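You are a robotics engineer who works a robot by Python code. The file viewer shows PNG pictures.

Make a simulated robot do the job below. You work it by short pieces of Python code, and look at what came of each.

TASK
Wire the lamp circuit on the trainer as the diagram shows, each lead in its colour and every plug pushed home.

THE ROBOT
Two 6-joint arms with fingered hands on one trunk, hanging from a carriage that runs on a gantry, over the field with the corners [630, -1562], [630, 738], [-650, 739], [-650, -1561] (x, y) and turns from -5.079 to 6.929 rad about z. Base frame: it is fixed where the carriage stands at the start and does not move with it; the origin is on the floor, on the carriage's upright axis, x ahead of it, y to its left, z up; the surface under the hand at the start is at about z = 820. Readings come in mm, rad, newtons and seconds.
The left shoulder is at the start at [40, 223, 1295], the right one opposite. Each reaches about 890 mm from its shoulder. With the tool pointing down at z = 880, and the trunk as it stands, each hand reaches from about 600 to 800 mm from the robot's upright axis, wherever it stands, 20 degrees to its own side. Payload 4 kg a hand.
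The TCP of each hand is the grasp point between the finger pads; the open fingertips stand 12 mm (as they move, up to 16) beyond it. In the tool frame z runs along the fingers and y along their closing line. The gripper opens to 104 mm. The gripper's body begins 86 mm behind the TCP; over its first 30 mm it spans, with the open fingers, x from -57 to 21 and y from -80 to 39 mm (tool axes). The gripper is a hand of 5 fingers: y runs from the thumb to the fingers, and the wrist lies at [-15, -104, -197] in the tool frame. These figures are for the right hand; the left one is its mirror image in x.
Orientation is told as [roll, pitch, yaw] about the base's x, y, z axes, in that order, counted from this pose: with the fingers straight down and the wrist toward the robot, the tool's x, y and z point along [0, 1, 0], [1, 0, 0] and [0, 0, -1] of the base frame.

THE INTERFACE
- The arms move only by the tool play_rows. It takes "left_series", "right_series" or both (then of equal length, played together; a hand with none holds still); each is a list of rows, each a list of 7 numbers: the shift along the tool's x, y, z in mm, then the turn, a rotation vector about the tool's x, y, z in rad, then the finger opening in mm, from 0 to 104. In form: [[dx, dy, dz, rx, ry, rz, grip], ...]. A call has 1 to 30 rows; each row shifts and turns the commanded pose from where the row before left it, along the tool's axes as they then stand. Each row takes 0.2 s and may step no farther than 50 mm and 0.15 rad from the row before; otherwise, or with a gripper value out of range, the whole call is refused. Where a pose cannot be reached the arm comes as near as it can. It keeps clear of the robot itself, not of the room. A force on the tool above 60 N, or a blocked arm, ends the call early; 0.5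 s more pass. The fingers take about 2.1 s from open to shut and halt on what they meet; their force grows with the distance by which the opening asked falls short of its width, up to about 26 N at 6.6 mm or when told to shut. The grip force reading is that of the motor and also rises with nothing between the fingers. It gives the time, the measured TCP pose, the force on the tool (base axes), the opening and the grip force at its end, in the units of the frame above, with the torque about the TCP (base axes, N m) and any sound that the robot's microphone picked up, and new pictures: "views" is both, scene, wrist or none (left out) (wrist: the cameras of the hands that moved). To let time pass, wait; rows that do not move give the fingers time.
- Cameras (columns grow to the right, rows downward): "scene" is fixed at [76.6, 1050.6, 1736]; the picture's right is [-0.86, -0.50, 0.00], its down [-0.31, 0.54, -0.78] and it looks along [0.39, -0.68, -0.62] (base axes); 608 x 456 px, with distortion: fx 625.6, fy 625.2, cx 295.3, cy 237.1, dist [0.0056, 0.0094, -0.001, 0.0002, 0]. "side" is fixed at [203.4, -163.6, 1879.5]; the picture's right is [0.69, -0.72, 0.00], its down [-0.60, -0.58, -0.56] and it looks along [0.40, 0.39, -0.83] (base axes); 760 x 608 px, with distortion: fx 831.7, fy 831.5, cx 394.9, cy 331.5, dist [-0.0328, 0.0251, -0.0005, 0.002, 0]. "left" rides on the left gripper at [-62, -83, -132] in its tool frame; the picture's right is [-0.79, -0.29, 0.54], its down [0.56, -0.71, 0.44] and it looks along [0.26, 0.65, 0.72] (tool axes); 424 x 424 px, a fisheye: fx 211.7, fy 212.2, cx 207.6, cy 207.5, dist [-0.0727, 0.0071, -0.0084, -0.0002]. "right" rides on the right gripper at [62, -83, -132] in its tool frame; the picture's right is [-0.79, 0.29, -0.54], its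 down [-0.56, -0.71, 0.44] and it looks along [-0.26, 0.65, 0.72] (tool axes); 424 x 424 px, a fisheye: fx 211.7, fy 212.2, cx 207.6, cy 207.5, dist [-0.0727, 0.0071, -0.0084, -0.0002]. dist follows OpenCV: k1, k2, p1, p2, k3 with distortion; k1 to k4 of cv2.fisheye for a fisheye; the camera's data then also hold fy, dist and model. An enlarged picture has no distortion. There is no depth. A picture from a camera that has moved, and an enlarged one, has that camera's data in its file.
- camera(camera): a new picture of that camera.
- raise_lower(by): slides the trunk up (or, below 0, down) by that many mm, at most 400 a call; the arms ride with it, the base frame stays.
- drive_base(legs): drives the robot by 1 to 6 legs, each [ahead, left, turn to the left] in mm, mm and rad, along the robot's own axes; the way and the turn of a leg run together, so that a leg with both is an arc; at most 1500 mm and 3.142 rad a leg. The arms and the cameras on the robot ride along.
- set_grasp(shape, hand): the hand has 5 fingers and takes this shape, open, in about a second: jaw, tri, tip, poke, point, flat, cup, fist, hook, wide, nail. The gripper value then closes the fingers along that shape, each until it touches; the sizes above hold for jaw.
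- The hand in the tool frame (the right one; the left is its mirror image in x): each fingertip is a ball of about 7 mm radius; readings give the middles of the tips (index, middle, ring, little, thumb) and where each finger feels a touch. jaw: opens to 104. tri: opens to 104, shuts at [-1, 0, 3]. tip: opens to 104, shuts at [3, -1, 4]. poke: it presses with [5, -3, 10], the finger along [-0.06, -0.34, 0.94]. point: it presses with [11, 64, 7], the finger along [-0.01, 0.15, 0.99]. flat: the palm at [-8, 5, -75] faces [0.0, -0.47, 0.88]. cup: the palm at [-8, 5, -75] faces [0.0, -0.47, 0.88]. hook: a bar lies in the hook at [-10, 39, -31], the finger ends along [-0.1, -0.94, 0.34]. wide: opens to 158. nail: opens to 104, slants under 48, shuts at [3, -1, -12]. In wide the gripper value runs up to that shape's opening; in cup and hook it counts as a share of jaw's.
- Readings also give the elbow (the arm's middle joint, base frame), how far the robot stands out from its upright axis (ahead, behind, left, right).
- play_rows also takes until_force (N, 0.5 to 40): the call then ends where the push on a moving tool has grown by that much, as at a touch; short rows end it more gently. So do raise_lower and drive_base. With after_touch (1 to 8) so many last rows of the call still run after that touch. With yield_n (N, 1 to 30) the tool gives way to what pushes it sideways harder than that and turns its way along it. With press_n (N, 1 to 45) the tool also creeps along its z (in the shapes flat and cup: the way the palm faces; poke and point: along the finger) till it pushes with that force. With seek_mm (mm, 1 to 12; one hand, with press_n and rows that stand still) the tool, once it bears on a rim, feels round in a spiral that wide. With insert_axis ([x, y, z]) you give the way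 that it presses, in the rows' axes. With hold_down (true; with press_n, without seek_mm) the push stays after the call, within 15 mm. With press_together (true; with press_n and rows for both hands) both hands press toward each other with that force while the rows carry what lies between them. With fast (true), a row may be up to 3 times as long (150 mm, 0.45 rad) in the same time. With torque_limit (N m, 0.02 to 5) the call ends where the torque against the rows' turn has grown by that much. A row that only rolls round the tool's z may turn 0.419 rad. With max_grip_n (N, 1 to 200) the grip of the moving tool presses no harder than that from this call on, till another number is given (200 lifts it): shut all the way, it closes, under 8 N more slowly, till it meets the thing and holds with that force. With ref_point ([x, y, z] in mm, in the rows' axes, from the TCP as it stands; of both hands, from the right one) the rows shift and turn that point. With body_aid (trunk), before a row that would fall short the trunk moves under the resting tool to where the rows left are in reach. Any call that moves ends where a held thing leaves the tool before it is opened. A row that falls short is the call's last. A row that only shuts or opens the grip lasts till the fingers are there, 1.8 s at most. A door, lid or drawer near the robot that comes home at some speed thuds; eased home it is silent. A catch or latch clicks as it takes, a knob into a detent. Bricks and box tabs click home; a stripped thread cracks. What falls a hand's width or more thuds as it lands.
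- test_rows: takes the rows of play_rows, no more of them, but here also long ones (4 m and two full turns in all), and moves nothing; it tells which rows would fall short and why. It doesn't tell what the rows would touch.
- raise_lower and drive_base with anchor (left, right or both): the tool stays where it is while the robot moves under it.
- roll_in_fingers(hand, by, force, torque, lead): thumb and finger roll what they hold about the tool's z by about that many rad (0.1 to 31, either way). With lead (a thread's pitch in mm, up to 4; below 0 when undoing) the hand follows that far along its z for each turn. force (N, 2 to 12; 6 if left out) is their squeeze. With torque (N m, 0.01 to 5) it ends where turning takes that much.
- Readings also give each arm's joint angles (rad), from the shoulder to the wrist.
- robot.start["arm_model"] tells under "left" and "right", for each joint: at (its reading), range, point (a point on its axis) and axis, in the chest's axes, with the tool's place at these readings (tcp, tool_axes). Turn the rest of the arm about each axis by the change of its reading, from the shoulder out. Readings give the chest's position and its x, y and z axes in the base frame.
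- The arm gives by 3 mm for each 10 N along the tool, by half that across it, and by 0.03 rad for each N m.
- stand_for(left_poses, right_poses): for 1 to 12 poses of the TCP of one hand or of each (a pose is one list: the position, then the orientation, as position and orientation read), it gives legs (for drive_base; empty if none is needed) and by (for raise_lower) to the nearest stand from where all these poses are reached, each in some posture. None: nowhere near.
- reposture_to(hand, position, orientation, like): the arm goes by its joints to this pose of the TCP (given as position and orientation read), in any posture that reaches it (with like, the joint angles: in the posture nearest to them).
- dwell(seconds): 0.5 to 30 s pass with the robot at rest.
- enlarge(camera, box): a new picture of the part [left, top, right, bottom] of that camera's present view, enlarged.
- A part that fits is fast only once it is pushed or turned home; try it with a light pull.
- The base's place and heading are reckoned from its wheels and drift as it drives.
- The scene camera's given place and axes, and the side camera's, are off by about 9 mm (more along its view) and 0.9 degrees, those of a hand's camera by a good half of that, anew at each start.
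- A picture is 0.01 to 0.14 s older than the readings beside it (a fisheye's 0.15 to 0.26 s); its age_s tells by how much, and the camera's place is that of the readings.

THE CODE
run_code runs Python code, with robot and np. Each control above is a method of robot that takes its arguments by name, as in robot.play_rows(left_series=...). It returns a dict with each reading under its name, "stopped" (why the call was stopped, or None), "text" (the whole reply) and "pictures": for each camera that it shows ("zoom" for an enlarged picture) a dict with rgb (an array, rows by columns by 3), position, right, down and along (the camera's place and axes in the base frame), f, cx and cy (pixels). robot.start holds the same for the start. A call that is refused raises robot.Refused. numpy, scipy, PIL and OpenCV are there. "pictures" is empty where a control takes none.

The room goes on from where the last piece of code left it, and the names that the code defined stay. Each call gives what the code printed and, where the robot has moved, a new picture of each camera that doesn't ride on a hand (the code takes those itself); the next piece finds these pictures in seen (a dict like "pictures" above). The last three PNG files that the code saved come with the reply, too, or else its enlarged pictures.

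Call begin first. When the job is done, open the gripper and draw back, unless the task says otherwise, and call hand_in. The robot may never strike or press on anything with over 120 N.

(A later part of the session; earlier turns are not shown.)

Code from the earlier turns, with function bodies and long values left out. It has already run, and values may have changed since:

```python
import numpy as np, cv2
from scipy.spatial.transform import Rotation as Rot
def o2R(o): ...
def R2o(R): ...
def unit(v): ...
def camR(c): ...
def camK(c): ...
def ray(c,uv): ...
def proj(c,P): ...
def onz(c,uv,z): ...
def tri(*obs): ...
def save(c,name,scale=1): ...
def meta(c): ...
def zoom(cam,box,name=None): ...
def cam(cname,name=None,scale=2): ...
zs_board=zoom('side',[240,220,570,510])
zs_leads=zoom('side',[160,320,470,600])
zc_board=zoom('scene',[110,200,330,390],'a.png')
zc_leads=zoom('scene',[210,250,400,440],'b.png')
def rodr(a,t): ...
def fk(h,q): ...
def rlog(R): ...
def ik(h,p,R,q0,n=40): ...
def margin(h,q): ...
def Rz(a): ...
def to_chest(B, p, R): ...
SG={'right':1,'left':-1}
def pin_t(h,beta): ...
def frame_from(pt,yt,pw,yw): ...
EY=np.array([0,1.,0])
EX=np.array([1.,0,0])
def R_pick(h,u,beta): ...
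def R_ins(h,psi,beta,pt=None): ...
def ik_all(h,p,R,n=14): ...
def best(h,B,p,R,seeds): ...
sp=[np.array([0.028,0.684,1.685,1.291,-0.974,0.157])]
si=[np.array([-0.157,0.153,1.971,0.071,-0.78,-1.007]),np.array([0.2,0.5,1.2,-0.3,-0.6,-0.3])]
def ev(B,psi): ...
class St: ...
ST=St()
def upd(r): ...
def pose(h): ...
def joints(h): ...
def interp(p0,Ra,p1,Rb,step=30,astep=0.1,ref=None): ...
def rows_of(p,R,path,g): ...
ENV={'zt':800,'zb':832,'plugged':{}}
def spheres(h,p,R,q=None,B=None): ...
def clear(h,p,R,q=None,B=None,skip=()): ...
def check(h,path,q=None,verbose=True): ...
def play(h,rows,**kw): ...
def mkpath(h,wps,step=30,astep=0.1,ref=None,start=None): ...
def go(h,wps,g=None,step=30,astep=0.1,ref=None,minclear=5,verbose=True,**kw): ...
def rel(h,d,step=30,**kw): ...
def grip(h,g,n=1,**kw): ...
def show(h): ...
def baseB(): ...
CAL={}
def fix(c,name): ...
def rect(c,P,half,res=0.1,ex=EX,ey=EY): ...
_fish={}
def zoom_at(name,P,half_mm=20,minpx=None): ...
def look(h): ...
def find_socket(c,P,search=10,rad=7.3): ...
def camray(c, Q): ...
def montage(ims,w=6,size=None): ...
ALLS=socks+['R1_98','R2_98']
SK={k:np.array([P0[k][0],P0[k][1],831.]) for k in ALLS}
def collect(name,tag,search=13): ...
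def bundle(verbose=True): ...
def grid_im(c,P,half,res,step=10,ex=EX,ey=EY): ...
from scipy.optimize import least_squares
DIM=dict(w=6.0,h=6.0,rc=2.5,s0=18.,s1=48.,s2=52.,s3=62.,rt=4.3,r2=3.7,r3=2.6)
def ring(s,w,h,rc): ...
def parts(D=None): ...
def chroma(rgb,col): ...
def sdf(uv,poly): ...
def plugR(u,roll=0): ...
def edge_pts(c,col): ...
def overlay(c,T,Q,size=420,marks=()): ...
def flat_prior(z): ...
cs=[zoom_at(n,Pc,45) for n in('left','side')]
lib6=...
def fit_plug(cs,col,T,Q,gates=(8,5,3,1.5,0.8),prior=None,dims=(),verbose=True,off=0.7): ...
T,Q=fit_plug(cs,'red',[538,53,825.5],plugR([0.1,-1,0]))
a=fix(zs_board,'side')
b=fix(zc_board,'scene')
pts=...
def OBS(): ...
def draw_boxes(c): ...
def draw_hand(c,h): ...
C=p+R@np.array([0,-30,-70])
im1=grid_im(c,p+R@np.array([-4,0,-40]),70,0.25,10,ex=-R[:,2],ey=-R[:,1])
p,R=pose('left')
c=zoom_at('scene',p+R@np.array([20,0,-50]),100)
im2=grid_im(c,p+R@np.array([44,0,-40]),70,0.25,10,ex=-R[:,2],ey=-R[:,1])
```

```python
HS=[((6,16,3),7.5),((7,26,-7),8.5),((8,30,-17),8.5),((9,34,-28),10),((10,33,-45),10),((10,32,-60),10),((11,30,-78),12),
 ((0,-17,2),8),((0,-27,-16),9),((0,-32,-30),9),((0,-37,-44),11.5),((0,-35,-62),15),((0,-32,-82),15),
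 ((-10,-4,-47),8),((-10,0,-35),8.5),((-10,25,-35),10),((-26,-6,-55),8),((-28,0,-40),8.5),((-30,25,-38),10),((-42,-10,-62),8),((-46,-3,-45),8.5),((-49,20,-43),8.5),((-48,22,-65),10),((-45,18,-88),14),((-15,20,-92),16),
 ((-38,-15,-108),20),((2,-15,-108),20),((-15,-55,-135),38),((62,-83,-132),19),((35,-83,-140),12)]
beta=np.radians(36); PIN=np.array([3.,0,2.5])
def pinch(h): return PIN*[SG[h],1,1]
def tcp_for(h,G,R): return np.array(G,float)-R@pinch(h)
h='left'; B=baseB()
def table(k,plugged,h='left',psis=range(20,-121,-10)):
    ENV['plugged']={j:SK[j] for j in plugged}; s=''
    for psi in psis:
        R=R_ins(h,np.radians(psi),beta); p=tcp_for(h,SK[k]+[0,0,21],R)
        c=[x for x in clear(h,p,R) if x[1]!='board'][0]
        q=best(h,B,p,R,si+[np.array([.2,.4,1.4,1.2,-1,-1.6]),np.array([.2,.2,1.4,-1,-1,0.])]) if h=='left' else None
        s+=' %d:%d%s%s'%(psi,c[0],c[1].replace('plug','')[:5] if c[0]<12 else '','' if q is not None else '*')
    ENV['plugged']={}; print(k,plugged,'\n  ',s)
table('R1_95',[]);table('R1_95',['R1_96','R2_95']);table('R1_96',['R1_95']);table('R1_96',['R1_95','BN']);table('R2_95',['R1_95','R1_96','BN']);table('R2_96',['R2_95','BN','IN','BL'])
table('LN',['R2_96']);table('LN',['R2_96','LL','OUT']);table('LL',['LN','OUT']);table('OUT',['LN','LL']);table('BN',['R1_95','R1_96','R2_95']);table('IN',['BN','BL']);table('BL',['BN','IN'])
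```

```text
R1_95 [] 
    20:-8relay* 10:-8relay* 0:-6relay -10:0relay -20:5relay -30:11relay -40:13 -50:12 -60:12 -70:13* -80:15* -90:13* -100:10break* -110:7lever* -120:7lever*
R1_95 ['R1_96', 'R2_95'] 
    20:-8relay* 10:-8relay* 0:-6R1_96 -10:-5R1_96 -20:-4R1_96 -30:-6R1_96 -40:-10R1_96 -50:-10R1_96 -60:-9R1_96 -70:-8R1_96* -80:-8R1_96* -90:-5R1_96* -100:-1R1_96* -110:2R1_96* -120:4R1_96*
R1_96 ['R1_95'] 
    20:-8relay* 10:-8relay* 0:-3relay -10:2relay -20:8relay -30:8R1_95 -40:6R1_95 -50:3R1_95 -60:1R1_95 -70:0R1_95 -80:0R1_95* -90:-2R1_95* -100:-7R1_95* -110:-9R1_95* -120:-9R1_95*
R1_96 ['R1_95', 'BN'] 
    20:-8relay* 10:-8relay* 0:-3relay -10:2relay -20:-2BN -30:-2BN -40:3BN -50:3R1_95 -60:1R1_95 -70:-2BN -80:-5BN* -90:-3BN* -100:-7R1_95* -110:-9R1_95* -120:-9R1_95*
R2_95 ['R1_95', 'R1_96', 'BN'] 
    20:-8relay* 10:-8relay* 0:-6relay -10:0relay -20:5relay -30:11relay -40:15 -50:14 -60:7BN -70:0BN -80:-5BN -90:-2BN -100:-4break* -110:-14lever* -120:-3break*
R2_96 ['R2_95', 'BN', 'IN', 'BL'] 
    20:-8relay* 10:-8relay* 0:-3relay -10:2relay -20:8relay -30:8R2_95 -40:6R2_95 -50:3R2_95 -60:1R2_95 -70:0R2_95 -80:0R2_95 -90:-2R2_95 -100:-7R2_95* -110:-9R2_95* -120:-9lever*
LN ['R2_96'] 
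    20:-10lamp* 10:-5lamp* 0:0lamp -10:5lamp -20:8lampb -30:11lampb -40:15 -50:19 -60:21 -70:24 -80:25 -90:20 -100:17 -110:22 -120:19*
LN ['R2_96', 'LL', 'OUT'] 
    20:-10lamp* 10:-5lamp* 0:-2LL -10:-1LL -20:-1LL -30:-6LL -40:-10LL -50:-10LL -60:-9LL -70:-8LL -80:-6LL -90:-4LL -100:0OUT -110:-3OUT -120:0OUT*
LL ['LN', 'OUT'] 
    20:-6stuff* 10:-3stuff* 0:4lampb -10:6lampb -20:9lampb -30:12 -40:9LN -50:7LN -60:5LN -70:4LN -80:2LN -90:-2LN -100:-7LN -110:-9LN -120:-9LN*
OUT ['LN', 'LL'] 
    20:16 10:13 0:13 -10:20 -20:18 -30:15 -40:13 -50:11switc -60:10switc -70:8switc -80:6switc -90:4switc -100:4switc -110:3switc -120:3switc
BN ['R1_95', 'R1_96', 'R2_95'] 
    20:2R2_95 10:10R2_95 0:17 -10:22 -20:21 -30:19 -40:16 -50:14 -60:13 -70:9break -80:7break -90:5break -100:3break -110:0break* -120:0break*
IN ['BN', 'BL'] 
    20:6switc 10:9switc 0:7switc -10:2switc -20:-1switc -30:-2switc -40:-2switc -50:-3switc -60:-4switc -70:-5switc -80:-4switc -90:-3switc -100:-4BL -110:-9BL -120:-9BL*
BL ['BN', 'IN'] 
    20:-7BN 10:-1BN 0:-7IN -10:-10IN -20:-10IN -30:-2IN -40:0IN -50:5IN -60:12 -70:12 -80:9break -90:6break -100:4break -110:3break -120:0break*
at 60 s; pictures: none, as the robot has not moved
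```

```python
lib7=r'''
DELTA={}
def fix(c,name,use_delta=True):
    d=dict(c)
    if name in CAL:
        x=CAL[name]+(DELTA.get(name,0) if use_delta else 0); w,t=x[:3],x[3:6]; M=camR(c); d['position']=np.array(c['position'])+M.T@t
        d['right'],d['down'],d['along']=Rot.from_rotvec(w).as_matrix()@M
    d['raw']=meta(c); d['name']=name; return d
def locate(h,verbose=True,search=7):
    # picture of the hand camera, with its pose refined on the sockets; returns camera and the true TCP pose
    DELTA.pop(h,None); c0=look(h); obs=[]
    for k in ALLS:
        if k in ENV['plugged'] or camray(c0,SK[k])[2]<0.55: continue
        c=zoom_at(h,SK[k],search+14)
        if c is None: continue
        Q,sc,e,r,im=find_socket(c,SK[k],search)
        if sc>0.85 and e<0.15: obs.append((k,camray(c,Q)))
    raw=_fish[h]; M=camR(raw); pos=np.array(raw['position'])
    def res(x):
        c=CAL[h]+x; out=[x/np.r_[[.003]*3,[1.]*3]]
        for k,d in obs:
            v=Rot.from_rotvec(c[:3]).apply(M@(SK[k]-pos)-c[3:]); out.append((v-d*np.linalg.norm(v))/0.08)
        return np.concatenate(out)
    s=least_squares(res,np.zeros(6),x_scale=np.r_[[.003]*3,[1.]*3]); DELTA[h]=s.x; c1=fix(raw,h)
    A=camR(c1).T@camR(c0); p,R=pose(h); pt=c1['position']+A@(p-c0['position']); Rt=A@R
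    if verbose: print('locate n',len(obs),'cost %.1f'%s.cost,'tcp err',np.round(pt-p,1),'rot',np.round(rlog(A)*1000,1))
    ST.err=pt-p
    return c1,pt,Rt
def measure_flat(col,T,u,z0,cams=('left','side'),name='a.png',half=48,free=False):
    T=np.array([T[0],T[1],z0+6.]); Q=plugR([u[0],u[1],0]); C=T-33*Q[:,0]
    cs=[zoom_at(n,C,half) for n in cams]
    pr=(lambda T,Q:[(T[2]-35*Q[2,0]-z0-6)*0.5,Q[2,0]*5,Q[2,1]*3]) if free else (lambda T,Q:[(T[2]-35*Q[2,0]-z0-6)*2,Q[2,0]*60,Q[2,1]*20])
    T,Q=fit_plug(cs,col,T,Q,prior=pr,off=[0.5 if n in('left','right') else 0.25 for n in cams])
    save(np.hstack([overlay(c,T,Q,380) for c in cs]),name); return T,Q
def coarse(cname,uv_tip,uv_back,z0):
    c=fix(robot.start['pictures'][cname],cname); a=onz(c,uv_tip,z0+6); b=onz(c,uv_back,z0+6); return a,unit(a-b)
def tips(h,pR=None):
    p,R=pR or pose(h); f=np.array(ST.r[h+'_fingertips']); return p+R@f[0],p+R@f[4]
'''
open('lib7.py','w').write(lib7); exec(lib7)
a=fix(zs_leads,'side')
PL={}
for k,(t,b) in {'y1a':((232,37),(290,88)),'y1b':((603,366),(533,306)),'r1a':((252,136),(319,183)),'r1b':((677,447),(597,391)),'ba':((164,121),(196,190)),'bb':((499,470),(405,440)),'r2a':((84,146),(137,199)),'r2b':((449,504),(379,437)),'y2b':((612,556),(519,508))}.items():
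    t=onz(a,t,825.5); b=onz(a,b,825.5); PL[k]=(t,unit(t-b)); print(k,np.round(t,1),PL[k][1])
T,u=PL['r1a']; R=R_pick('left',u,np.pi); G=T-35*u
grip('left',32)
go('left',[(tcp_for('left',G+[0,0,110],R),R),(tcp_for('left',G+[0,0,55],R),R)],minclear=15); upd(robot.dwell(seconds=0.5))
c,pt,Rt=locate('left'); T,Q=measure_flat('red',T,u,820,cams=('left','side','scene')); show('left')
```

```text
y1a [544.2 475.2 825.5] [-0.008  1.     0.   ]
y1b [545.6 121.6 825.5] [ 0.021 -1.     0.   ]
r1a [501.7 404.5 825.5] [-0.123  0.992  0.   ]
r1b [538.6  53.4 825.5] [ 0.126 -0.992  0.   ]
ba [468.  456.3 825.5] [0.318 0.948 0.   ]
bb [453.3 121.  825.5] [ 0.437 -0.9    0.   ]
r2a [418.3 479.7 825.5] [0.01 1.   0.  ]
r2b [417.8 127.7 825.5] [ 0.01 -1.    0.  ]
y2b [462.6  36.6 825.5] [ 0.283 -0.959  0.   ]
check: fails 0 margin 0.49 jump 0.11 clear (38.4, 'board', 'h0') q [ 0.07  0.68  1.74  0.54 -1.15  0.25]
locate n 12 cost 2.2 tcp err [ 1.7 -0.3  0.2] rot [-0.3 -0.6 -1. ]
fit tip [502.4 406.3 826.2] axis [-0.101  0.995  0.003] n [99, 143, 120] rms [0.25, 0.24, 0.24] off [ 0.2 -0.1 -0.1 -0.  -0.  -0. ] 
left [507.5, 373.5, 883.0] [0.005, -0.004, 0.126] F [-0.51, 0.21, -0.06] w 29.9 gf 0.0 tips [-6.6, 21.8, 3.8] [-0.5, -24.3, 2.6] []
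at 63 s; pictures: scene, side, a.png
```

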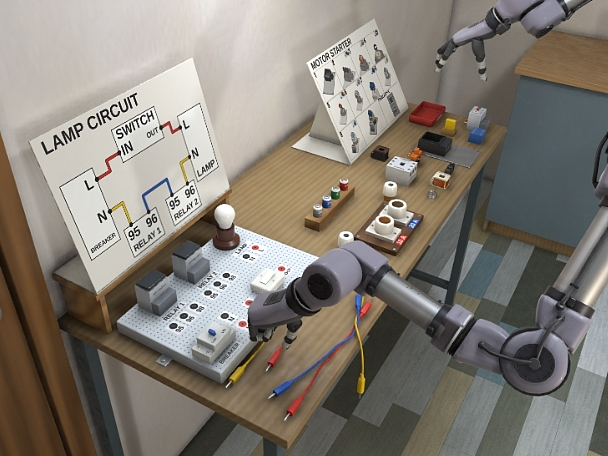

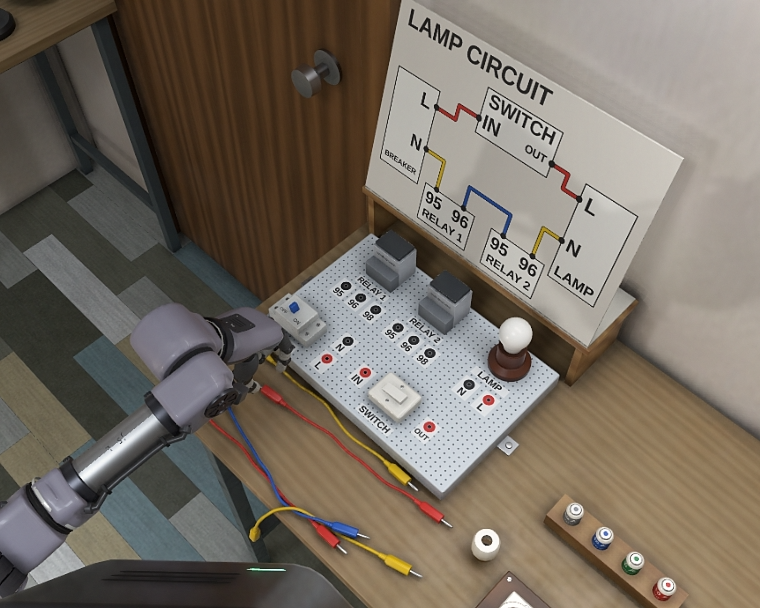

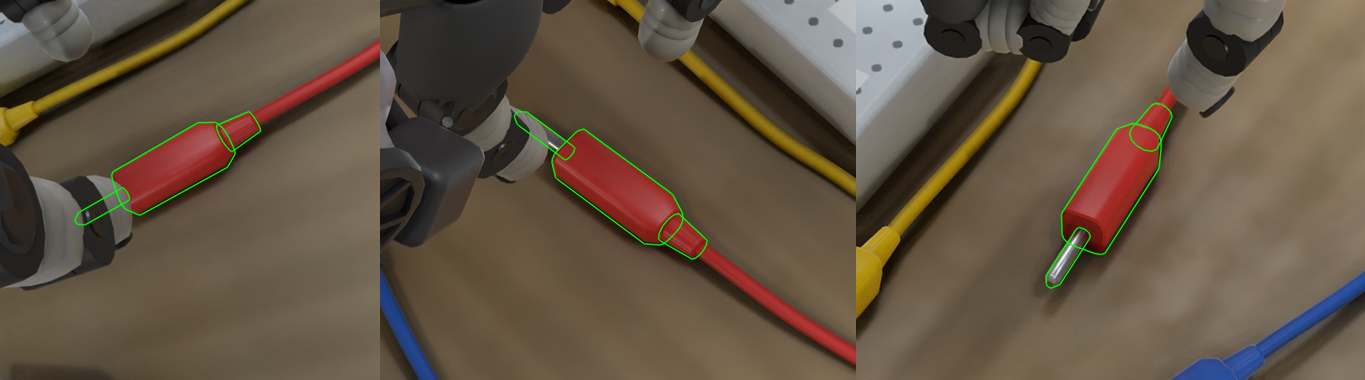

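```python
h='left'; u=unit([Q[0,0],Q[1,0],0]); R=R_pick(h,u,np.pi); G=T-35*u
grip(h,26); show(h)
go(h,[(tcp_for(h,G+[0,0,12],R)-ST.err,R)],step=15,minclear=3); show(h)
r=rel(h,[0,0,-15],step=1.5,until_force=2); show(h); print(r['text'][:300]); print('tips',tips(h))
r=rel(h,[0,0,1.2]); show(h)
r=grip(h,0,3,max_grip_n=15); show(h); print(r['text'])
look(h); p,R=pose(h); save(np.hstack([overlay(zoom_at(n,G,45),T,Q,420) for n in('left','side','scene')]),'a.png')
```

```text
left [507.5, 373.6, 883.1] [0.005, -0.004, 0.126] F [0.17, 0.0, 0.66] w 28.2 gf 0.1 tips [-7.3, 18.7, 4.3] [0.1, -18.3, 2.7] []
check: fails 0 margin 0.80 jump 0.04 clear (9.9, 'table', 'h0') q [ 0.06  0.62  1.64  0.53 -1.05  0.16]
left [504.8, 373.5, 840.4] [-0.003, -0.003, 0.096] F [-0.3, 0.5, 0.6] w 28.6 gf 0.0 tips [-6.8, 19.3, 4.3] [0.0, -20.1, 2.9] []
STOPPED: stopped in row 7 (left hand): the force on the tool changed by as much as was asked; the commanded pose now lies on the row's line, as far along as the tool got
left [503.1, 374.2, 832.5] [-0.003, -0.001, 0.096] F [-0.4, 0.2, -0.9] w 23.9 gf 9.9 tips [-5.9, 11.4, 2.3] [0.8, -11.8, 0.7] [('left_touch', [[-6.2, 6.2, 1.6], None, None, None, [-0.6, -6.6, 2.0]])]
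time: 67.8
left_position: [503.1, 374.2, 832.5]
left_orientation: [-0.003, -0.001, 0.096]
left_contact_force: [-0.4, 0.2, -0.9]
left_ft_torque: [0.0, -0.01, -0.03]
left_grip_width: 23.9
left_finger_force: 9.9
left_shape: tip
left_fingertips: [[-5.9, 11.4, 2.3], [10.0, -4.1, -49.8], [26.5, -6.9, -58.
tips (array([515.016, 369.413, 830.229]), array([491.279, 373.863, 831.786]))
STOPPED: stopped in row 1 (left hand): the held thing left the tool; the commanded pose is now the measured one
left [503.4, 374.8, 831.8] [-0.003, -0.003, 0.096] F [-0.3, 0.0, -0.5] w 26.9 gf 0.0 tips [-7.1, 19.0, 4.0] [-0.6, -20.3, 3.8] []
left [503.3, 374.7, 831.6] [-0.003, -0.003, 0.096] F [0.17, -0.04, 0.42] w 6.6 gf 14.9 tips [-5.4, 7.0, 4.6] [3.0, -11.8, 1.5] [('left_touch', [[-3.3, 3.7, 3.4], None, None, None, [1.1, -6.8, 2.2]])]
time: 71.0
left_position: [503.3, 374.7, 831.6]
left_orientation: [-0.003, -0.003, 0.096]
left_contact_force: [0.1, 0.2, -0.1]
left_mean force: [0.17, -0.04, 0.42]
left_ft_torque: [0.01, -0.04, 0.0]
left_grip_width: 6.6
left_finger_force: 14.9
left_shape: tip
left_fingertips: [[-5.4, 7.0, 4.6], [10.2, -4.4, -56.5], [26.0, -7.2, -63.5], [41.7, -9.1, -68.0], [3.0, -11.8, 1.5]]
left_touch: [[-3.3, 3.7, 3.4], -, -, -, [1.1, -6.8, 2.2]]
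left_joint angles: [0.056, 0.621, 0.0, 1.627, 0.536, -1.03, 0.15]
left_elbow: [86.6, 312.3, 1017.1]
right_position: [487.2, -498.1, 1086.2]
right_orientation: [0.0, 0.0, 0.002]
right_contact_force: [0.8, -0.5, 0.1]
right_mean force: [0.05, 0.12, 0.03]
right_ft_torque: [-0.03, -0.02, -0.01]
right_grip_width: 103.7
right_finger_force: 0.0
right_shape: jaw
right_fingertips: [[10.5, 58.1, 2.6], [-10.2, 59.5, 4.6], [-31.0, 58.4, -0.2], [-54.7, 55.1, -17.8], [-0.1, -58.1, 2.2]]
right_joint angles: [-0.393, 1.984, 0.0, 2.248, 0.885, -0.644, 1.269]
right_elbow: [122.7, -648.2, 1413.8]
left joints allow a turn about the tool's z of: [1.745, -2.793]
trunk travel left (down, up): [-628.0, 172.0]
robot x, y, heading: [1.0, -111.0, -0.005]
stands out: [563.0, 94.0, 552.0, 619.0]
chest position: [-0.8, -112.2, 1295.1]
chest axes: [[1.0, 0.0006, 0.0], [-0.0006, 1.0, 0.0], [0.0, 0.0, 1.0]]
at 71 s; pictures: scene, side, a.png
```

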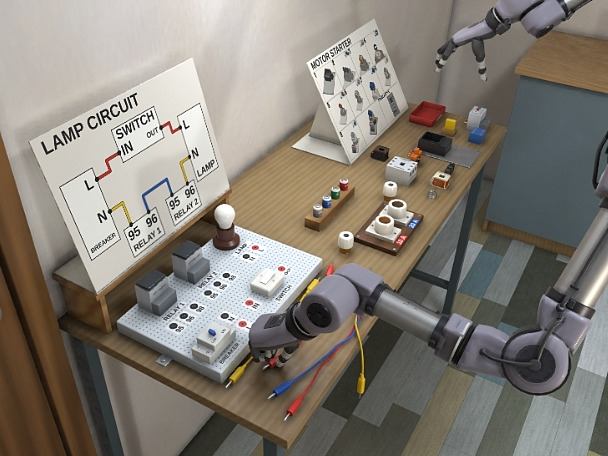

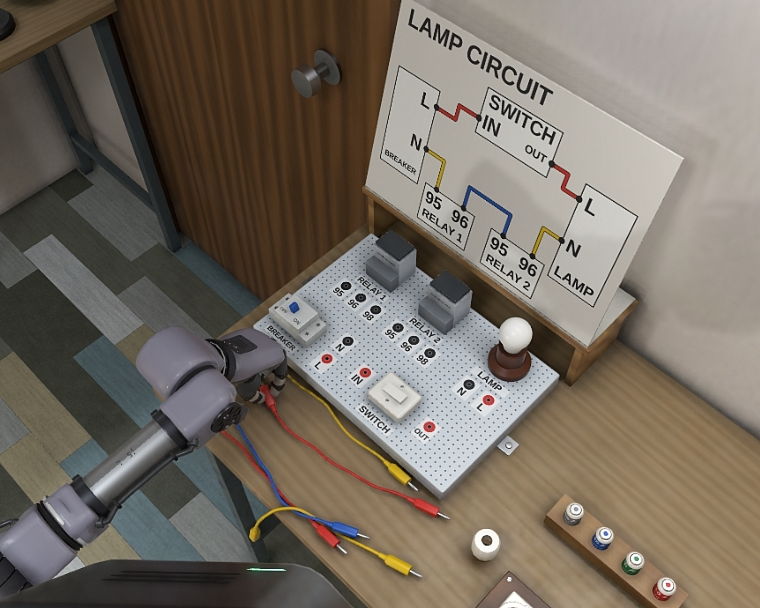

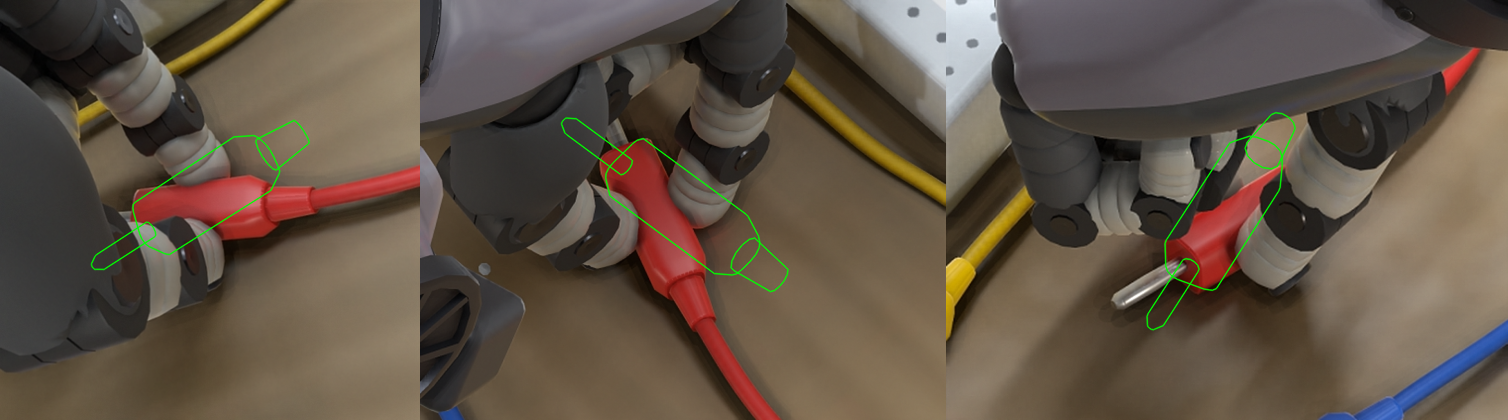

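```python
lib8=r'''
def inhand(h,col,guess=None,cams=None,name='a.png',half=45,size=380,loc=True,gates=(8,5,3,1.5,0.8),rolls=(0,)):
    # guess: (tip, axes) of the plug in the tool frame; returns world pose and tool-frame pose
    cams=cams or (h,'side','scene')
    if loc: c,pt,Rt=locate(h)
    else: DELTA.pop(h,None); look(h); pt,Rt=pose(h); ST.err=np.zeros(3)
    T=pt+Rt@guess[0]; Q=Rt@guess[1]; C=T-30*Q[:,0]
    cs=[zoom_at(n,C,half) for n in cams]; f=np.array(ST.r[h+'_fingertips']); M=pt+Rt@((f[0]+f[4])/2)
    def pr(T,Q):
        d=M-T; return (d-Q[:,0]*(d@Q[:,0]))*0.3
    bs=None
    for ro in rolls:
        T2,Q2=fit_plug(cs,col,T,Q@rodr(EX,ro),gates=gates,prior=pr,off=[0.3]*len(cs),verbose=len(rolls)==1)
        if bs is None or fit_plug.score>bs[0]: bs=(fit_plug.score,T2,Q2)
    _,T,Q=bs
    if name: save(np.hstack([overlay(c,T,Q,size) for c in cs]),name)
    Tt,Qt=Rt.T@(T-pt),Rt.T@Q; d=M-T
    print('in tool: tip',np.round(Tt,1),'axis',Qt[:,0],'grip at s=%.1f'%(-d@Q[:,0]),'off axis %.1f'%np.linalg.norm(d-Q[:,0]*(d@Q[:,0])),'world tip',np.round(T,1),Q[:,0])
    ST.true=(pt,Rt); ST.cs=cs
    return (T,Q),(Tt,Qt)
def guess_from_tips(h,p_t,s):
    f=np.array(ST.r[h+'_fingertips']); c=unit(f[0]-f[4]); a=unit(p_t-c*(c@p_t)); M=(f[0]+f[4])/2
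    return M+s*a,np.c_[a,c,np.cross(a,c)]
'''
open('lib8.py','w').write(lib8); exec(lib8)
rel(h,[0,0,40],step=8); upd(robot.dwell(seconds=0.5)); show(h)
W,H=inhand(h,'red',guess_from_tips(h,EX,35))
```

```text
left [501.3, 374.9, 872.6] [-0.003, -0.003, 0.096] F [0.0, -0.03, -0.05] w 6.3 gf 15.4 tips [-5.4, 7.0, 4.6] [1.0, -12.7, 3.2] [('left_touch', [[-5.3, 3.3, 3.5], None, None, None, [-0.3, -8.7, 2.8]])]
locate n 12 cost 1.0 tcp err [-0.8  0.1  0.2] rot [ 1.   1.  -0.3]
fit tip [505.  405.6 866.1] axis [ 0.185  0.983 -0.005] n [90, 148, 77] rms [0.21, 0.25, 0.31] off [ 0.1  0.  -0.  -0.1  0.   0. ] 
in tool: tip [30.   7.4  6.7] axis [0.961 0.278 0.003] grip at s=33.8 off axis 2.8 world tip [505.  405.6 866.1] [ 0.185  0.983 -0.005]
at 73 s; pictures: scene, side, a.png
```

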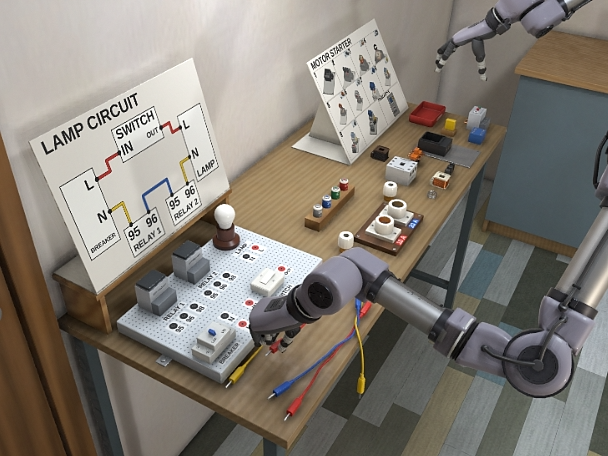

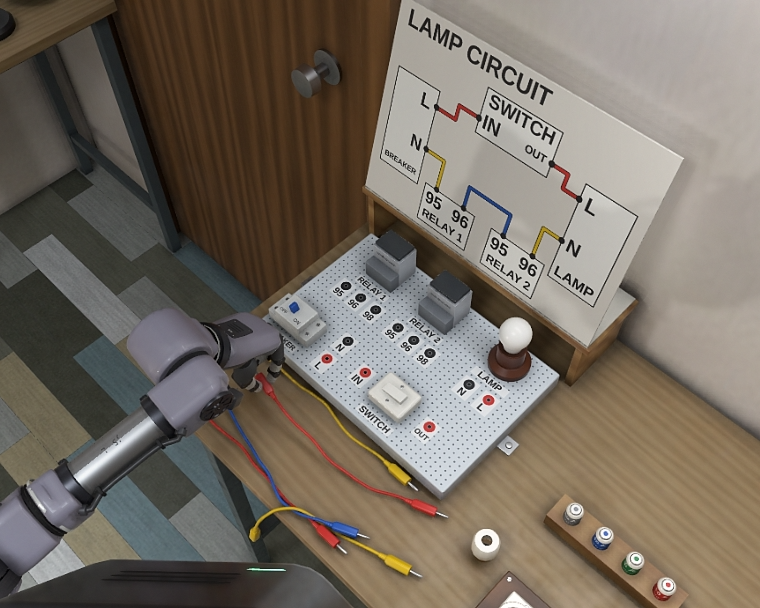

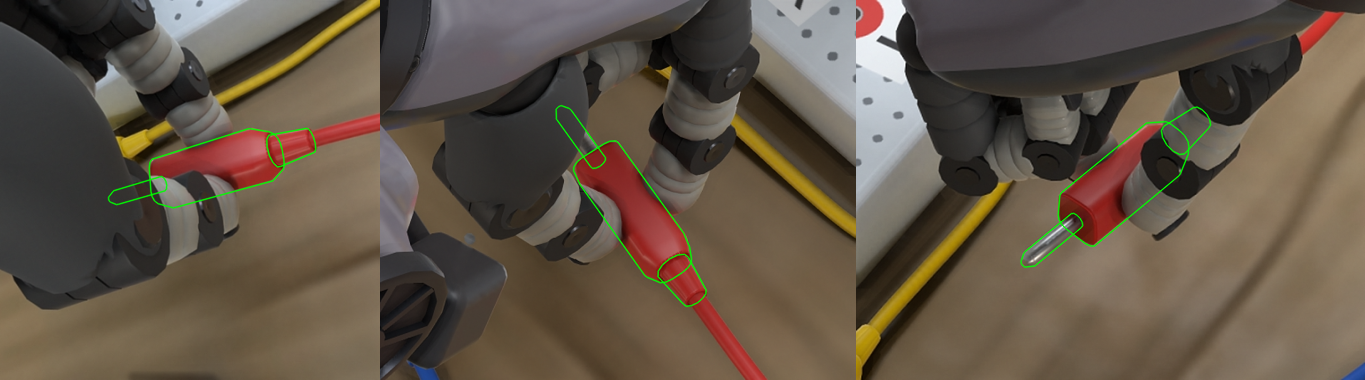

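```python
p,R=pose(h)
go(h,[(p+[-8,80,0],Rz(0.25)@R)],step=8); p,R=pose(h)
rel(h,[0,0,833.5-p[2]],step=6); show(h)
grip(h,26); rel(h,[0,0,50],step=10); show(h)
go(h,[([470,400,960],R_pick(h,-EY,np.radians(20)))])
save(zoom('side',[160,320,470,600]),'a.png')
```

```text
check: fails 0 margin 0.79 jump 0.02 clear (33.6, 'board', 'h1') q [ 0.04  0.8   1.6   0.55 -1.03  0.43]
left [495.6, 455.5, 832.0] [-0.004, -0.007, 0.348] F [0.2, -0.3, -0.2] w 5.2 gf 14.7 tips [-5.2, 7.4, 4.3] [0.1, -11.5, 3.2] [('left_touch', [[-5.4, 4.9, 4.1], None, None, None, [-0.8, -8.3, 2.8]])]
left [494.7, 455.6, 883.6] [-0.003, 0.001, 0.349] F [-0.3, 0.5, 0.3] w 26.1 gf 0.0 tips [-7.2, 19.3, 3.9] [-1.0, -20.8, 2.7] []
check: fails 0 margin 0.76 jump 0.24 clear (60.6, 'board', 'h1') q [-0.2   1.34  1.75  1.56 -0.73  0.16]
at 82 s; pictures: scene, side, a.png
```

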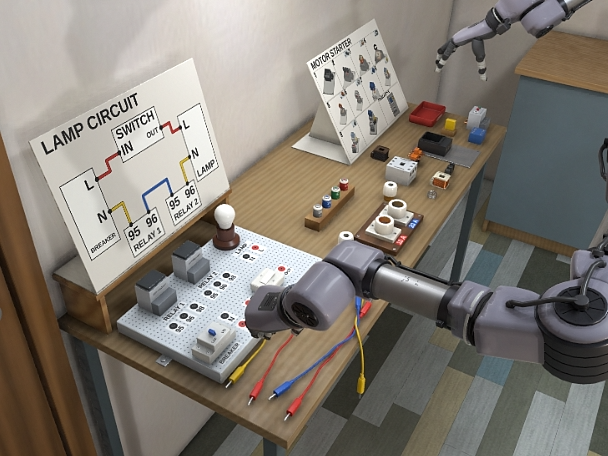

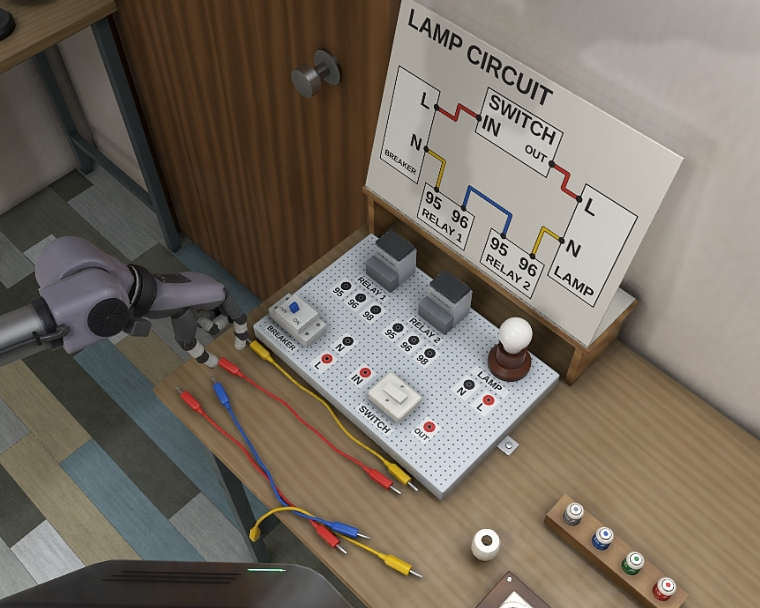

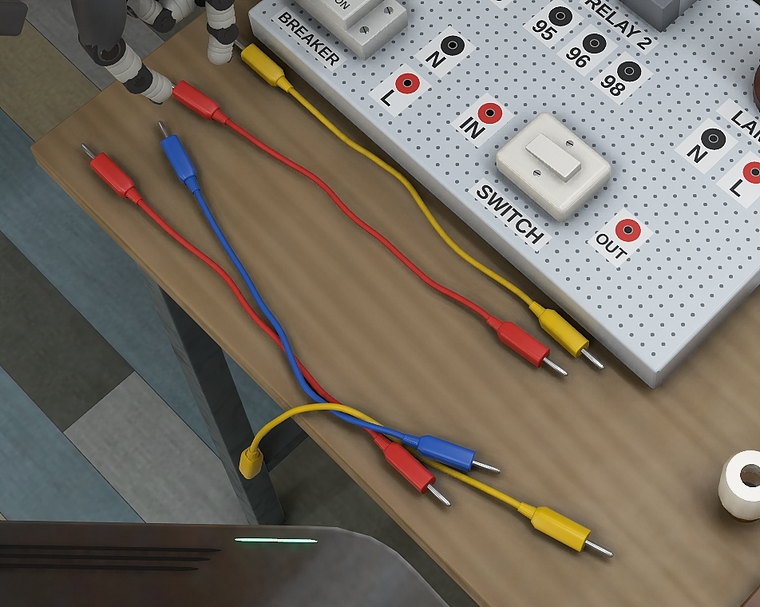

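```python
sdc=fix(robot.start['pictures']['side'],'side'); scc=fix(robot.start['pictures']['scene'],'scene')
Xb,e=tri((fix(zs_leads,'side'),(255,445)),(fix(zc_leads,'scene'),(440,296))); print(Xb,e)
cs=[zoom_at(n,Xb-[0,0,30],50) for n in('side','scene')]
bs=None
for ro in (0,0.4,0.8,1.2):
    T,Q=fit_plug(cs,'yellow',Xb-[0,0,62],plugR([0,0,-1],ro),off=0.2)
    if bs is None or fit_plug.score>bs[0]: bs=(fit_plug.score,T,Q)
_,Ty,Qy=bs; print(Qy)
save(np.hstack([overlay(c,Ty,Qy,400) for c in cs]),'a.png')
G=Ty-35*Qy[:,0]; B=baseB()
for bdeg in(130,145,160):
  for psi in (20,40,60,80):
    R=R_ins(h,np.radians(psi),np.radians(bdeg)); p=tcp_for(h,G,R); q=best(h,B,p,R,sp+si)
    print(bdeg,psi,q,None if q is None else (round(margin(h,q),2),clear(h,p,R,q,B)[0]))
```

```text
[370.159 264.034 758.063] [1.1685400859512278, 1.1685400859510031]
fit tip [362.7 278.5 699. ] axis [-0.105  0.279 -0.955] n [56, 114] rms [0.42, 0.29] off [-0.  0. -0. -0.] 
fit tip [362.9 273.5 696.3] axis [-0.087  0.156 -0.984] n [57, 83] rms [0.5, 0.42] off [ 0. -0.  0.  0.] 
fit tip [364.3 274.3 696.1] axis [-0.063  0.164 -0.984] n [48, 113] rms [0.32, 0.29] off [-0.  0. -0. -0.] 
fit tip [364.3 274.3 696.2] axis [-0.062  0.167 -0.984] n [48, 114] rms [0.32, 0.29] off [-0.  0. -0. -0.] 
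[[-0.063  0.864  0.5  ]
 [ 0.164  0.503 -0.849]
 [-0.984  0.029 -0.173]]
130 20 [-0.458  0.656  1.696  1.236 -0.384  0.2  ] (np.float64(0.69), (-6.1, 'table', 'h5'))
130 40 [-0.514  0.43   1.702  0.253 -0.268  1.125] (np.float64(0.64), (8.4, 'table', 'h4'))
130 60 [-0.512  0.286  1.621 -0.629 -0.357  2.048] (np.float64(0.64), (20.1, 'table', 'h4'))
130 80 [-0.46   0.133  1.615 -0.886 -0.639  2.335] (np.float64(0.53), (30.8, 'table', 'h3'))
145 20 [-0.368  0.735  1.425  2.209 -0.522 -0.533] (np.float64(0.65), (2.4, 'table', 'h6'))
145 40 [-0.519  0.576  1.673  1.481 -0.075  0.209] (np.float64(0.63), (18.4, 'table', 'h4'))
145 60 None None
145 80 None None
160 20 [-0.208  0.669  1.045  2.521 -0.893 -0.767] (np.float64(0.34), (14.6, 'table', 'h6'))
160 40 None None
160 60 None None
160 80 None None
at 82 s; pictures: a.png
```

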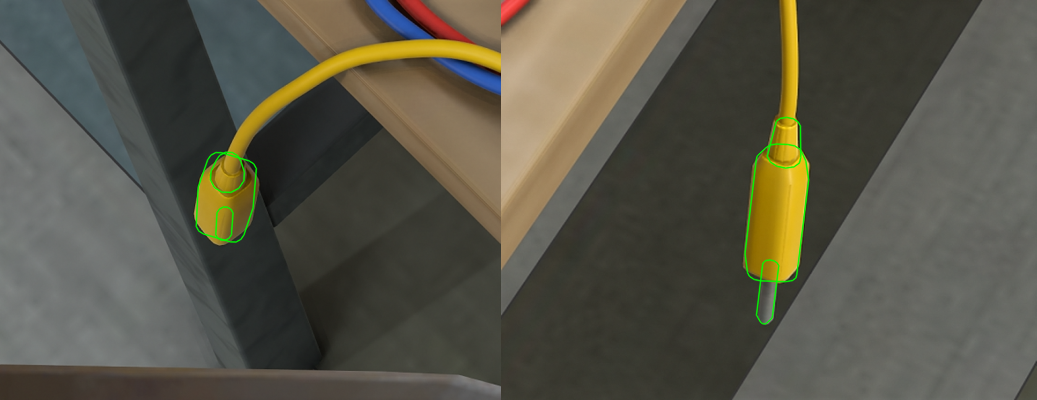

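```python
G=Ty-35*Qy[:,0]
def Rgrab(bdeg,psi): return frame_from(pin_t(h,np.radians(bdeg)),EY,Qy[:,0],np.array([np.cos(np.radians(psi)),np.sin(np.radians(psi)),0]))
for Bc in [(-1,-112,0,1150),(-1,-112,0,1080),(-120,-112,0,1150),(-120,-112,0,1100),(-150,-112,0,1200)]:
  for bdeg,psi in ((135,45),(135,60),(145,45)):
    R=Rgrab(bdeg,psi); p=tcp_for(h,G,R); q=best(h,Bc,p,R,sp+si)
    if q is None: print(Bc,bdeg,psi,None); continue
    q2,ok=ik(h,*to_chest(Bc,p+[0,0,170],R),q)
    Rl=R_pick(h,unit([0.2,1,-0.0]),np.radians(bdeg+10)); q3,ok3=ik(h,*to_chest(Bc,[470,330,845],Rl),q2)
    print(Bc,bdeg,psi,np.round(q,1),clear(h,p,R,q,Bc)[0],np.round(q2,1),ok,np.round(q3,1),ok3,clear(h,np.array([470,330,845]),Rl,q3,Bc)[0])
```

```text
(-1, -112, 0, 1150) 135 45 [-0.7  0.7  2.1 -0.2 -0.6  1.8] (8.3, 'table', 'h4') [-0.9  1.   2.5 -0.1 -0.6  1.8] False [-0.9  2.1  2.2  0.1 -1.   1.5] True (11.6, 'table', 'h0')
(-1, -112, 0, 1150) 135 60 [-0.6  0.4  2.2 -0.4 -0.8  1.8] (18.3, 'table', 'h4') [-0.8  1.2  2.5 -0.2 -1.2  2.3] False [-0.9  2.1  2.2  0.1 -1.   1.5] True (11.6, 'table', 'h0')
(-1, -112, 0, 1150) 145 45 [-0.8  0.8  2.  -0.7 -0.3  2.5] (14.6, 'table', 'h4') [-0.8  0.7  2.5 -0.4 -0.5  2.1] False [-0.8  1.9  2.2  0.2 -0.8  1.3] True (12.2, 'table', 'h0')
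(-1, -112, 0, 1080) 135 45 None
(-1, -112, 0, 1080) 135 60 [-0.7  0.6  2.4 -0.4 -1.   1.9] (18.3, 'table', 'h4') [-0.3  0.8  2.5  0.2 -1.8  1.8] False [ 0.2  0.5  2.3  0.1 -1.7 -0.3] True (11.6, 'table', 'h0')
(-1, -112, 0, 1080) 145 45 None
(-120, -112, 0, 1150) 135 45 [-0.2  0.5  2.   0.1 -0.8  1.3] (8.3, 'table', 'h4') [-0.2  1.   2.3  0.3 -1.1  1.7] True [ 0.4  0.3  1.7 -0.1 -1.4 -0.4] True (11.6, 'table', 'h0')
(-120, -112, 0, 1150) 135 60 [-0.2  0.3  1.9 -0.3 -0.9  1.5] (18.3, 'table', 'h4') [-0.   0.5  2.3 -0.  -1.5  1.4] True [ 0.4  0.3  1.7 -0.1 -1.4 -0.4] True (11.6, 'table', 'h0')
(-120, -112, 0, 1150) 145 45 [-0.3  0.5  1.9  0.2 -0.6  1.4] (14.6, 'table', 'h4') [-0.6  1.4  2.2 -0.1 -0.7  2.5] False [-1.   2.4  1.7  0.2 -0.4  1.9] True (12.2, 'table', 'h0')
(-120, -112, 0, 1100) 135 45 [-0.2  0.6  2.1  0.1 -1.   1.3] (8.3, 'table', 'h4') [-0.3  1.5  2.4  0.4 -1.   2.1] False [-0.9  2.5  1.9  0.3 -0.6  1.6] True (11.6, 'table', 'h0')
(-120, -112, 0, 1100) 135 60 [-0.2  0.3  2.1 -0.2 -1.   1.5] (18.3, 'table', 'h4') [ 0.1  0.5  2.4  0.  -1.6  1.4] True [ 0.5  0.3  1.8 -0.1 -1.5 -0.5] True (11.6, 'table', 'h0')
(-120, -112, 0, 1100) 145 45 [-0.3  0.6  2.   0.2 -0.7  1.5] (14.6, 'table', 'h4') [-0.6  1.6  2.4  0.2 -0.6  2.3] False [-0.8  2.4  1.8  0.4 -0.4  1.6] True (12.2, 'table', 'h0')
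(-150, -112, 0, 1200) 135 45 [-0.1  0.4  1.7  0.1 -0.7  1.1] (8.3, 'table', 'h4') [-0.1  0.6  2.2  0.2 -1.2  1.3] True [ 0.4  0.2  1.5 -0.2 -1.2 -0.4] True (11.6, 'table', 'h0')
(-150, -112, 0, 1200) 135 60 [-0.1  0.2  1.7 -0.3 -0.7  1.5] (18.3, 'table', 'h4') [-0.   0.3  2.2 -0.1 -1.3  1.4] True [ 0.4  0.2  1.5 -0.2 -1.2 -0.4] True (11.6, 'table', 'h0')
(-150, -112, 0, 1200) 145 45 [-0.2  0.4  1.7  0.2 -0.5  1.2] (14.6, 'table', 'h4') [-0.2  0.7  2.1  0.3 -0.9  1.5] True [ 0.5  0.3  1.5  0.1 -1.3 -0.4] True (12.2, 'table', 'h0')
at 82 s; pictures: none, as the robot has not moved
```

```python
go(h,[([520,380,1060],R_pick(h,-EY,np.radians(0)))])
upd(robot.drive_base(legs=[[-150,0,0]])); upd(robot.raise_lower(by=-95)); print(baseB(),ST.r['right_position'])
c,pt,Rt=locate(h)
R=Rgrab(135,55); p=tcp_for(h,G,R)-ST.err; back=-unit([R[0,2],R[1,2],0])
back=unit([-1,0.3,0])
grip(h,36)
go(h,[([330,330,930],None),(p+back*70+[0,0,130],R),(p+back*60+[0,0,15],R)],minclear=15); upd(robot.dwell(seconds=0.5)); show(h)
DELTA.pop(h,None); look(h); save(_fish[h],'a.png',1.6)
cs=[zoom_at(n,G,60) for n in(h,'side','scene')]
save(np.hstack([overlay(c,Ty,Qy,400) for c in cs]),'b.png')
```

```text
check: fails 0 margin 0.59 jump 0.22 clear (121.9, 'breaker', 'h0') q [ 0.29  0.98  1.91  0.91 -1.42  0.28]
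(-148.1, -111.8, np.float64(-0.000799999829333399), 1201.7) [338.9, -498.8, 993.5]
locate n 12 cost 3.9 tcp err [-2.4  1.3 -0.6] rot [-0.2  1.3  0.4]
check: fails 2 margin 0.28 jump 0.24 clear (57.9, 'table', 'h1') q [-0.32  0.38  1.89 -0.19 -0.72  1.52]
Traceback (most recent call last):
  File "code28", line 8, in <module>
    go(h,[([330,330,930],None),(p+back*70+[0,0,130],R),(p+back*60+[0,0,15],R)],minclear=15); upd(robot.dwell(seconds=0.5)); show(h)
    ~~^^^^^^^^^^^^^^^^^^^^^^^^^^^^^^^^^^^^^^^^^^^^^^^^^^^^^^^^^^^^^^^^^^^^^^^^^^^^^^^^^^^^^
RuntimeError: path refused by own check 2 0.2381845991545246 (57.9, 'table', 'h1')
at 88 s; pictures: scene, side, 460_zoom.png, 461_zoom.png, 462_zoom.png
```

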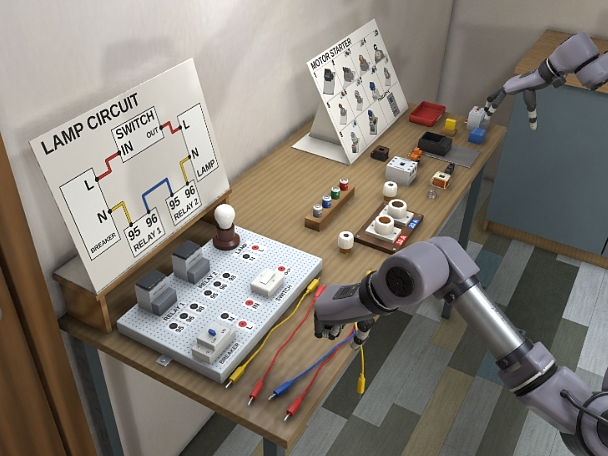

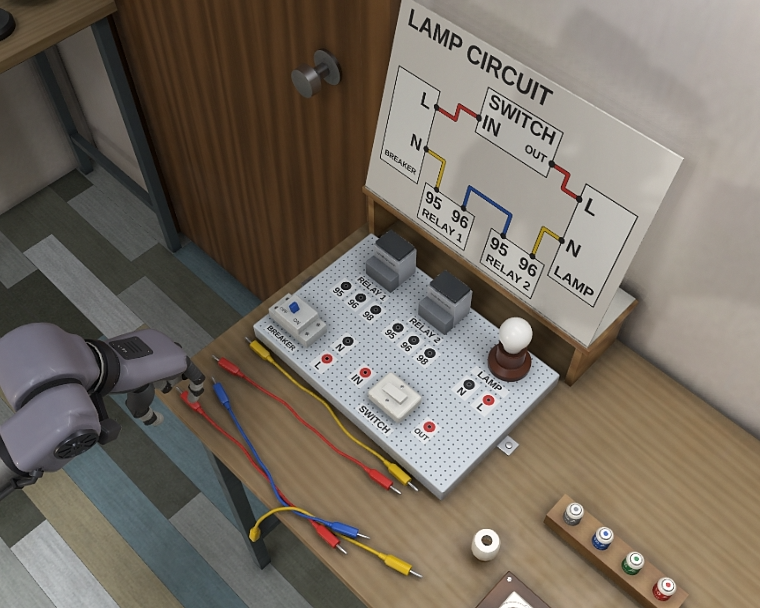

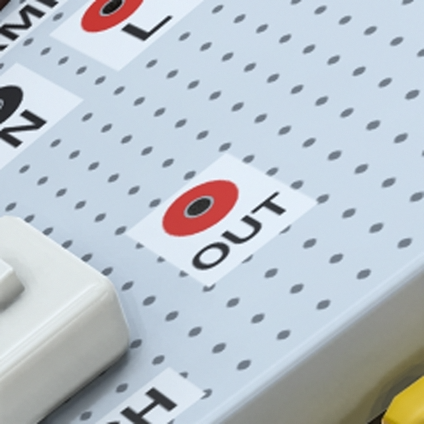

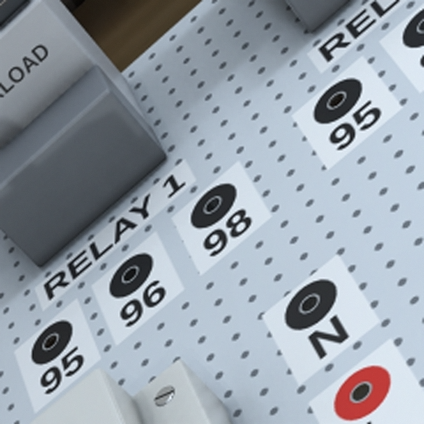

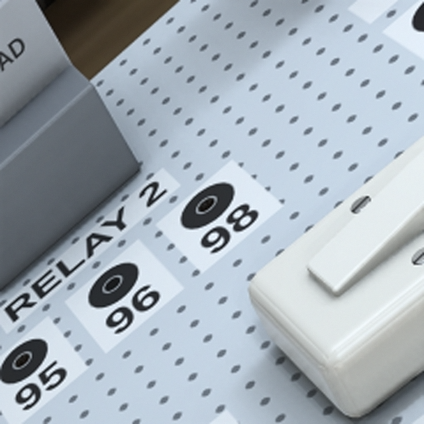

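```python
lib9=r'''
def jpath(h,P1,R1,seed=None,step=30,astep=0.1,start=None,q0=None):
    B=baseB(); p0,Ra=pose(h) if start is None else start
    qa,ok=ik(h,*to_chest(B,p0,Ra),joints(h) if q0 is None else q0)
    qb,ok2=ik(h,*to_chest(B,P1,R1),qa if seed is None else seed,80); assert ok2,'no ik'
    Z=Rz(B[2]); o=np.array([B[0],B[1],B[3]]); path=[]; p,R=p0,Ra
    for t in np.linspace(0,1,201)[1:]:
        P,Q,_,_=fk(h,qa+(qb-qa)*t); P=Z@P+o; Q=Z@Q
        if t==1: P,Q=np.array(P1,float),R1
        if t==1 or np.linalg.norm(P-p)>step or np.linalg.norm(rlog(R.T@Q))>astep or (len(path)+1)*0.15<np.abs((qb-qa)*t).max(): path.append((P,Q)); p,R=P,Q
    return path
def run(h,path,g=None,minclear=5,verbose=True,**kw):
    f,mm,j,w,q=check(h,path,verbose=verbose)
    if f or j>0.6 or w[0]<minclear: raise RuntimeError('path refused by own check %s %s %s'%(f,j,w))
    return play(h,rows_of(*pose(h),path,ST.grip[h] if g is None else g),**kw)
def jgo(h,P1,R1,seed=None,step=30,astep=0.1,**kw): return run(h,jpath(h,P1,R1,seed,step,astep),**kw)
'''
open('lib9.py','w').write(lib9); exec(lib9)
jgo(h,p+back*60+[0,0,110],R,seed=[-0.2,0.5,2.1,0,-1,1.4],minclear=15)
go(h,[(p+back*50+[0,0,10],R)],minclear=15); upd(robot.dwell(seconds=0.5)); show(h)
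DELTA.pop(h,None); look(h); save(_fish[h],'a.png',1.6)
cs=[zoom_at(n,G,60) for n in(h,'side','scene')]
save(np.hstack([overlay(c,Ty,Qy,400) for c in cs]),'b.png')
```

```text
check: fails 0 margin 0.35 jump 0.12 clear (39.2, 'table', 'h0') q [-0.33  0.56  2.16 -0.07 -0.99  1.58]
check: fails 0 margin 0.42 jump 0.09 clear (49.0, 'table', 'h1') q [-0.29  0.35  1.85 -0.19 -0.71  1.49]
left [321.1, 284.2, 740.6] [-0.636, -0.098, 0.943] F [0.34, 0.1, 0.23] w 33.9 gf 0.0 tips [-8.0, 23.5, 4.0] [-0.4, -25.7, 2.9] []
at 92 s; pictures: scene, side, a.png, b.png
```

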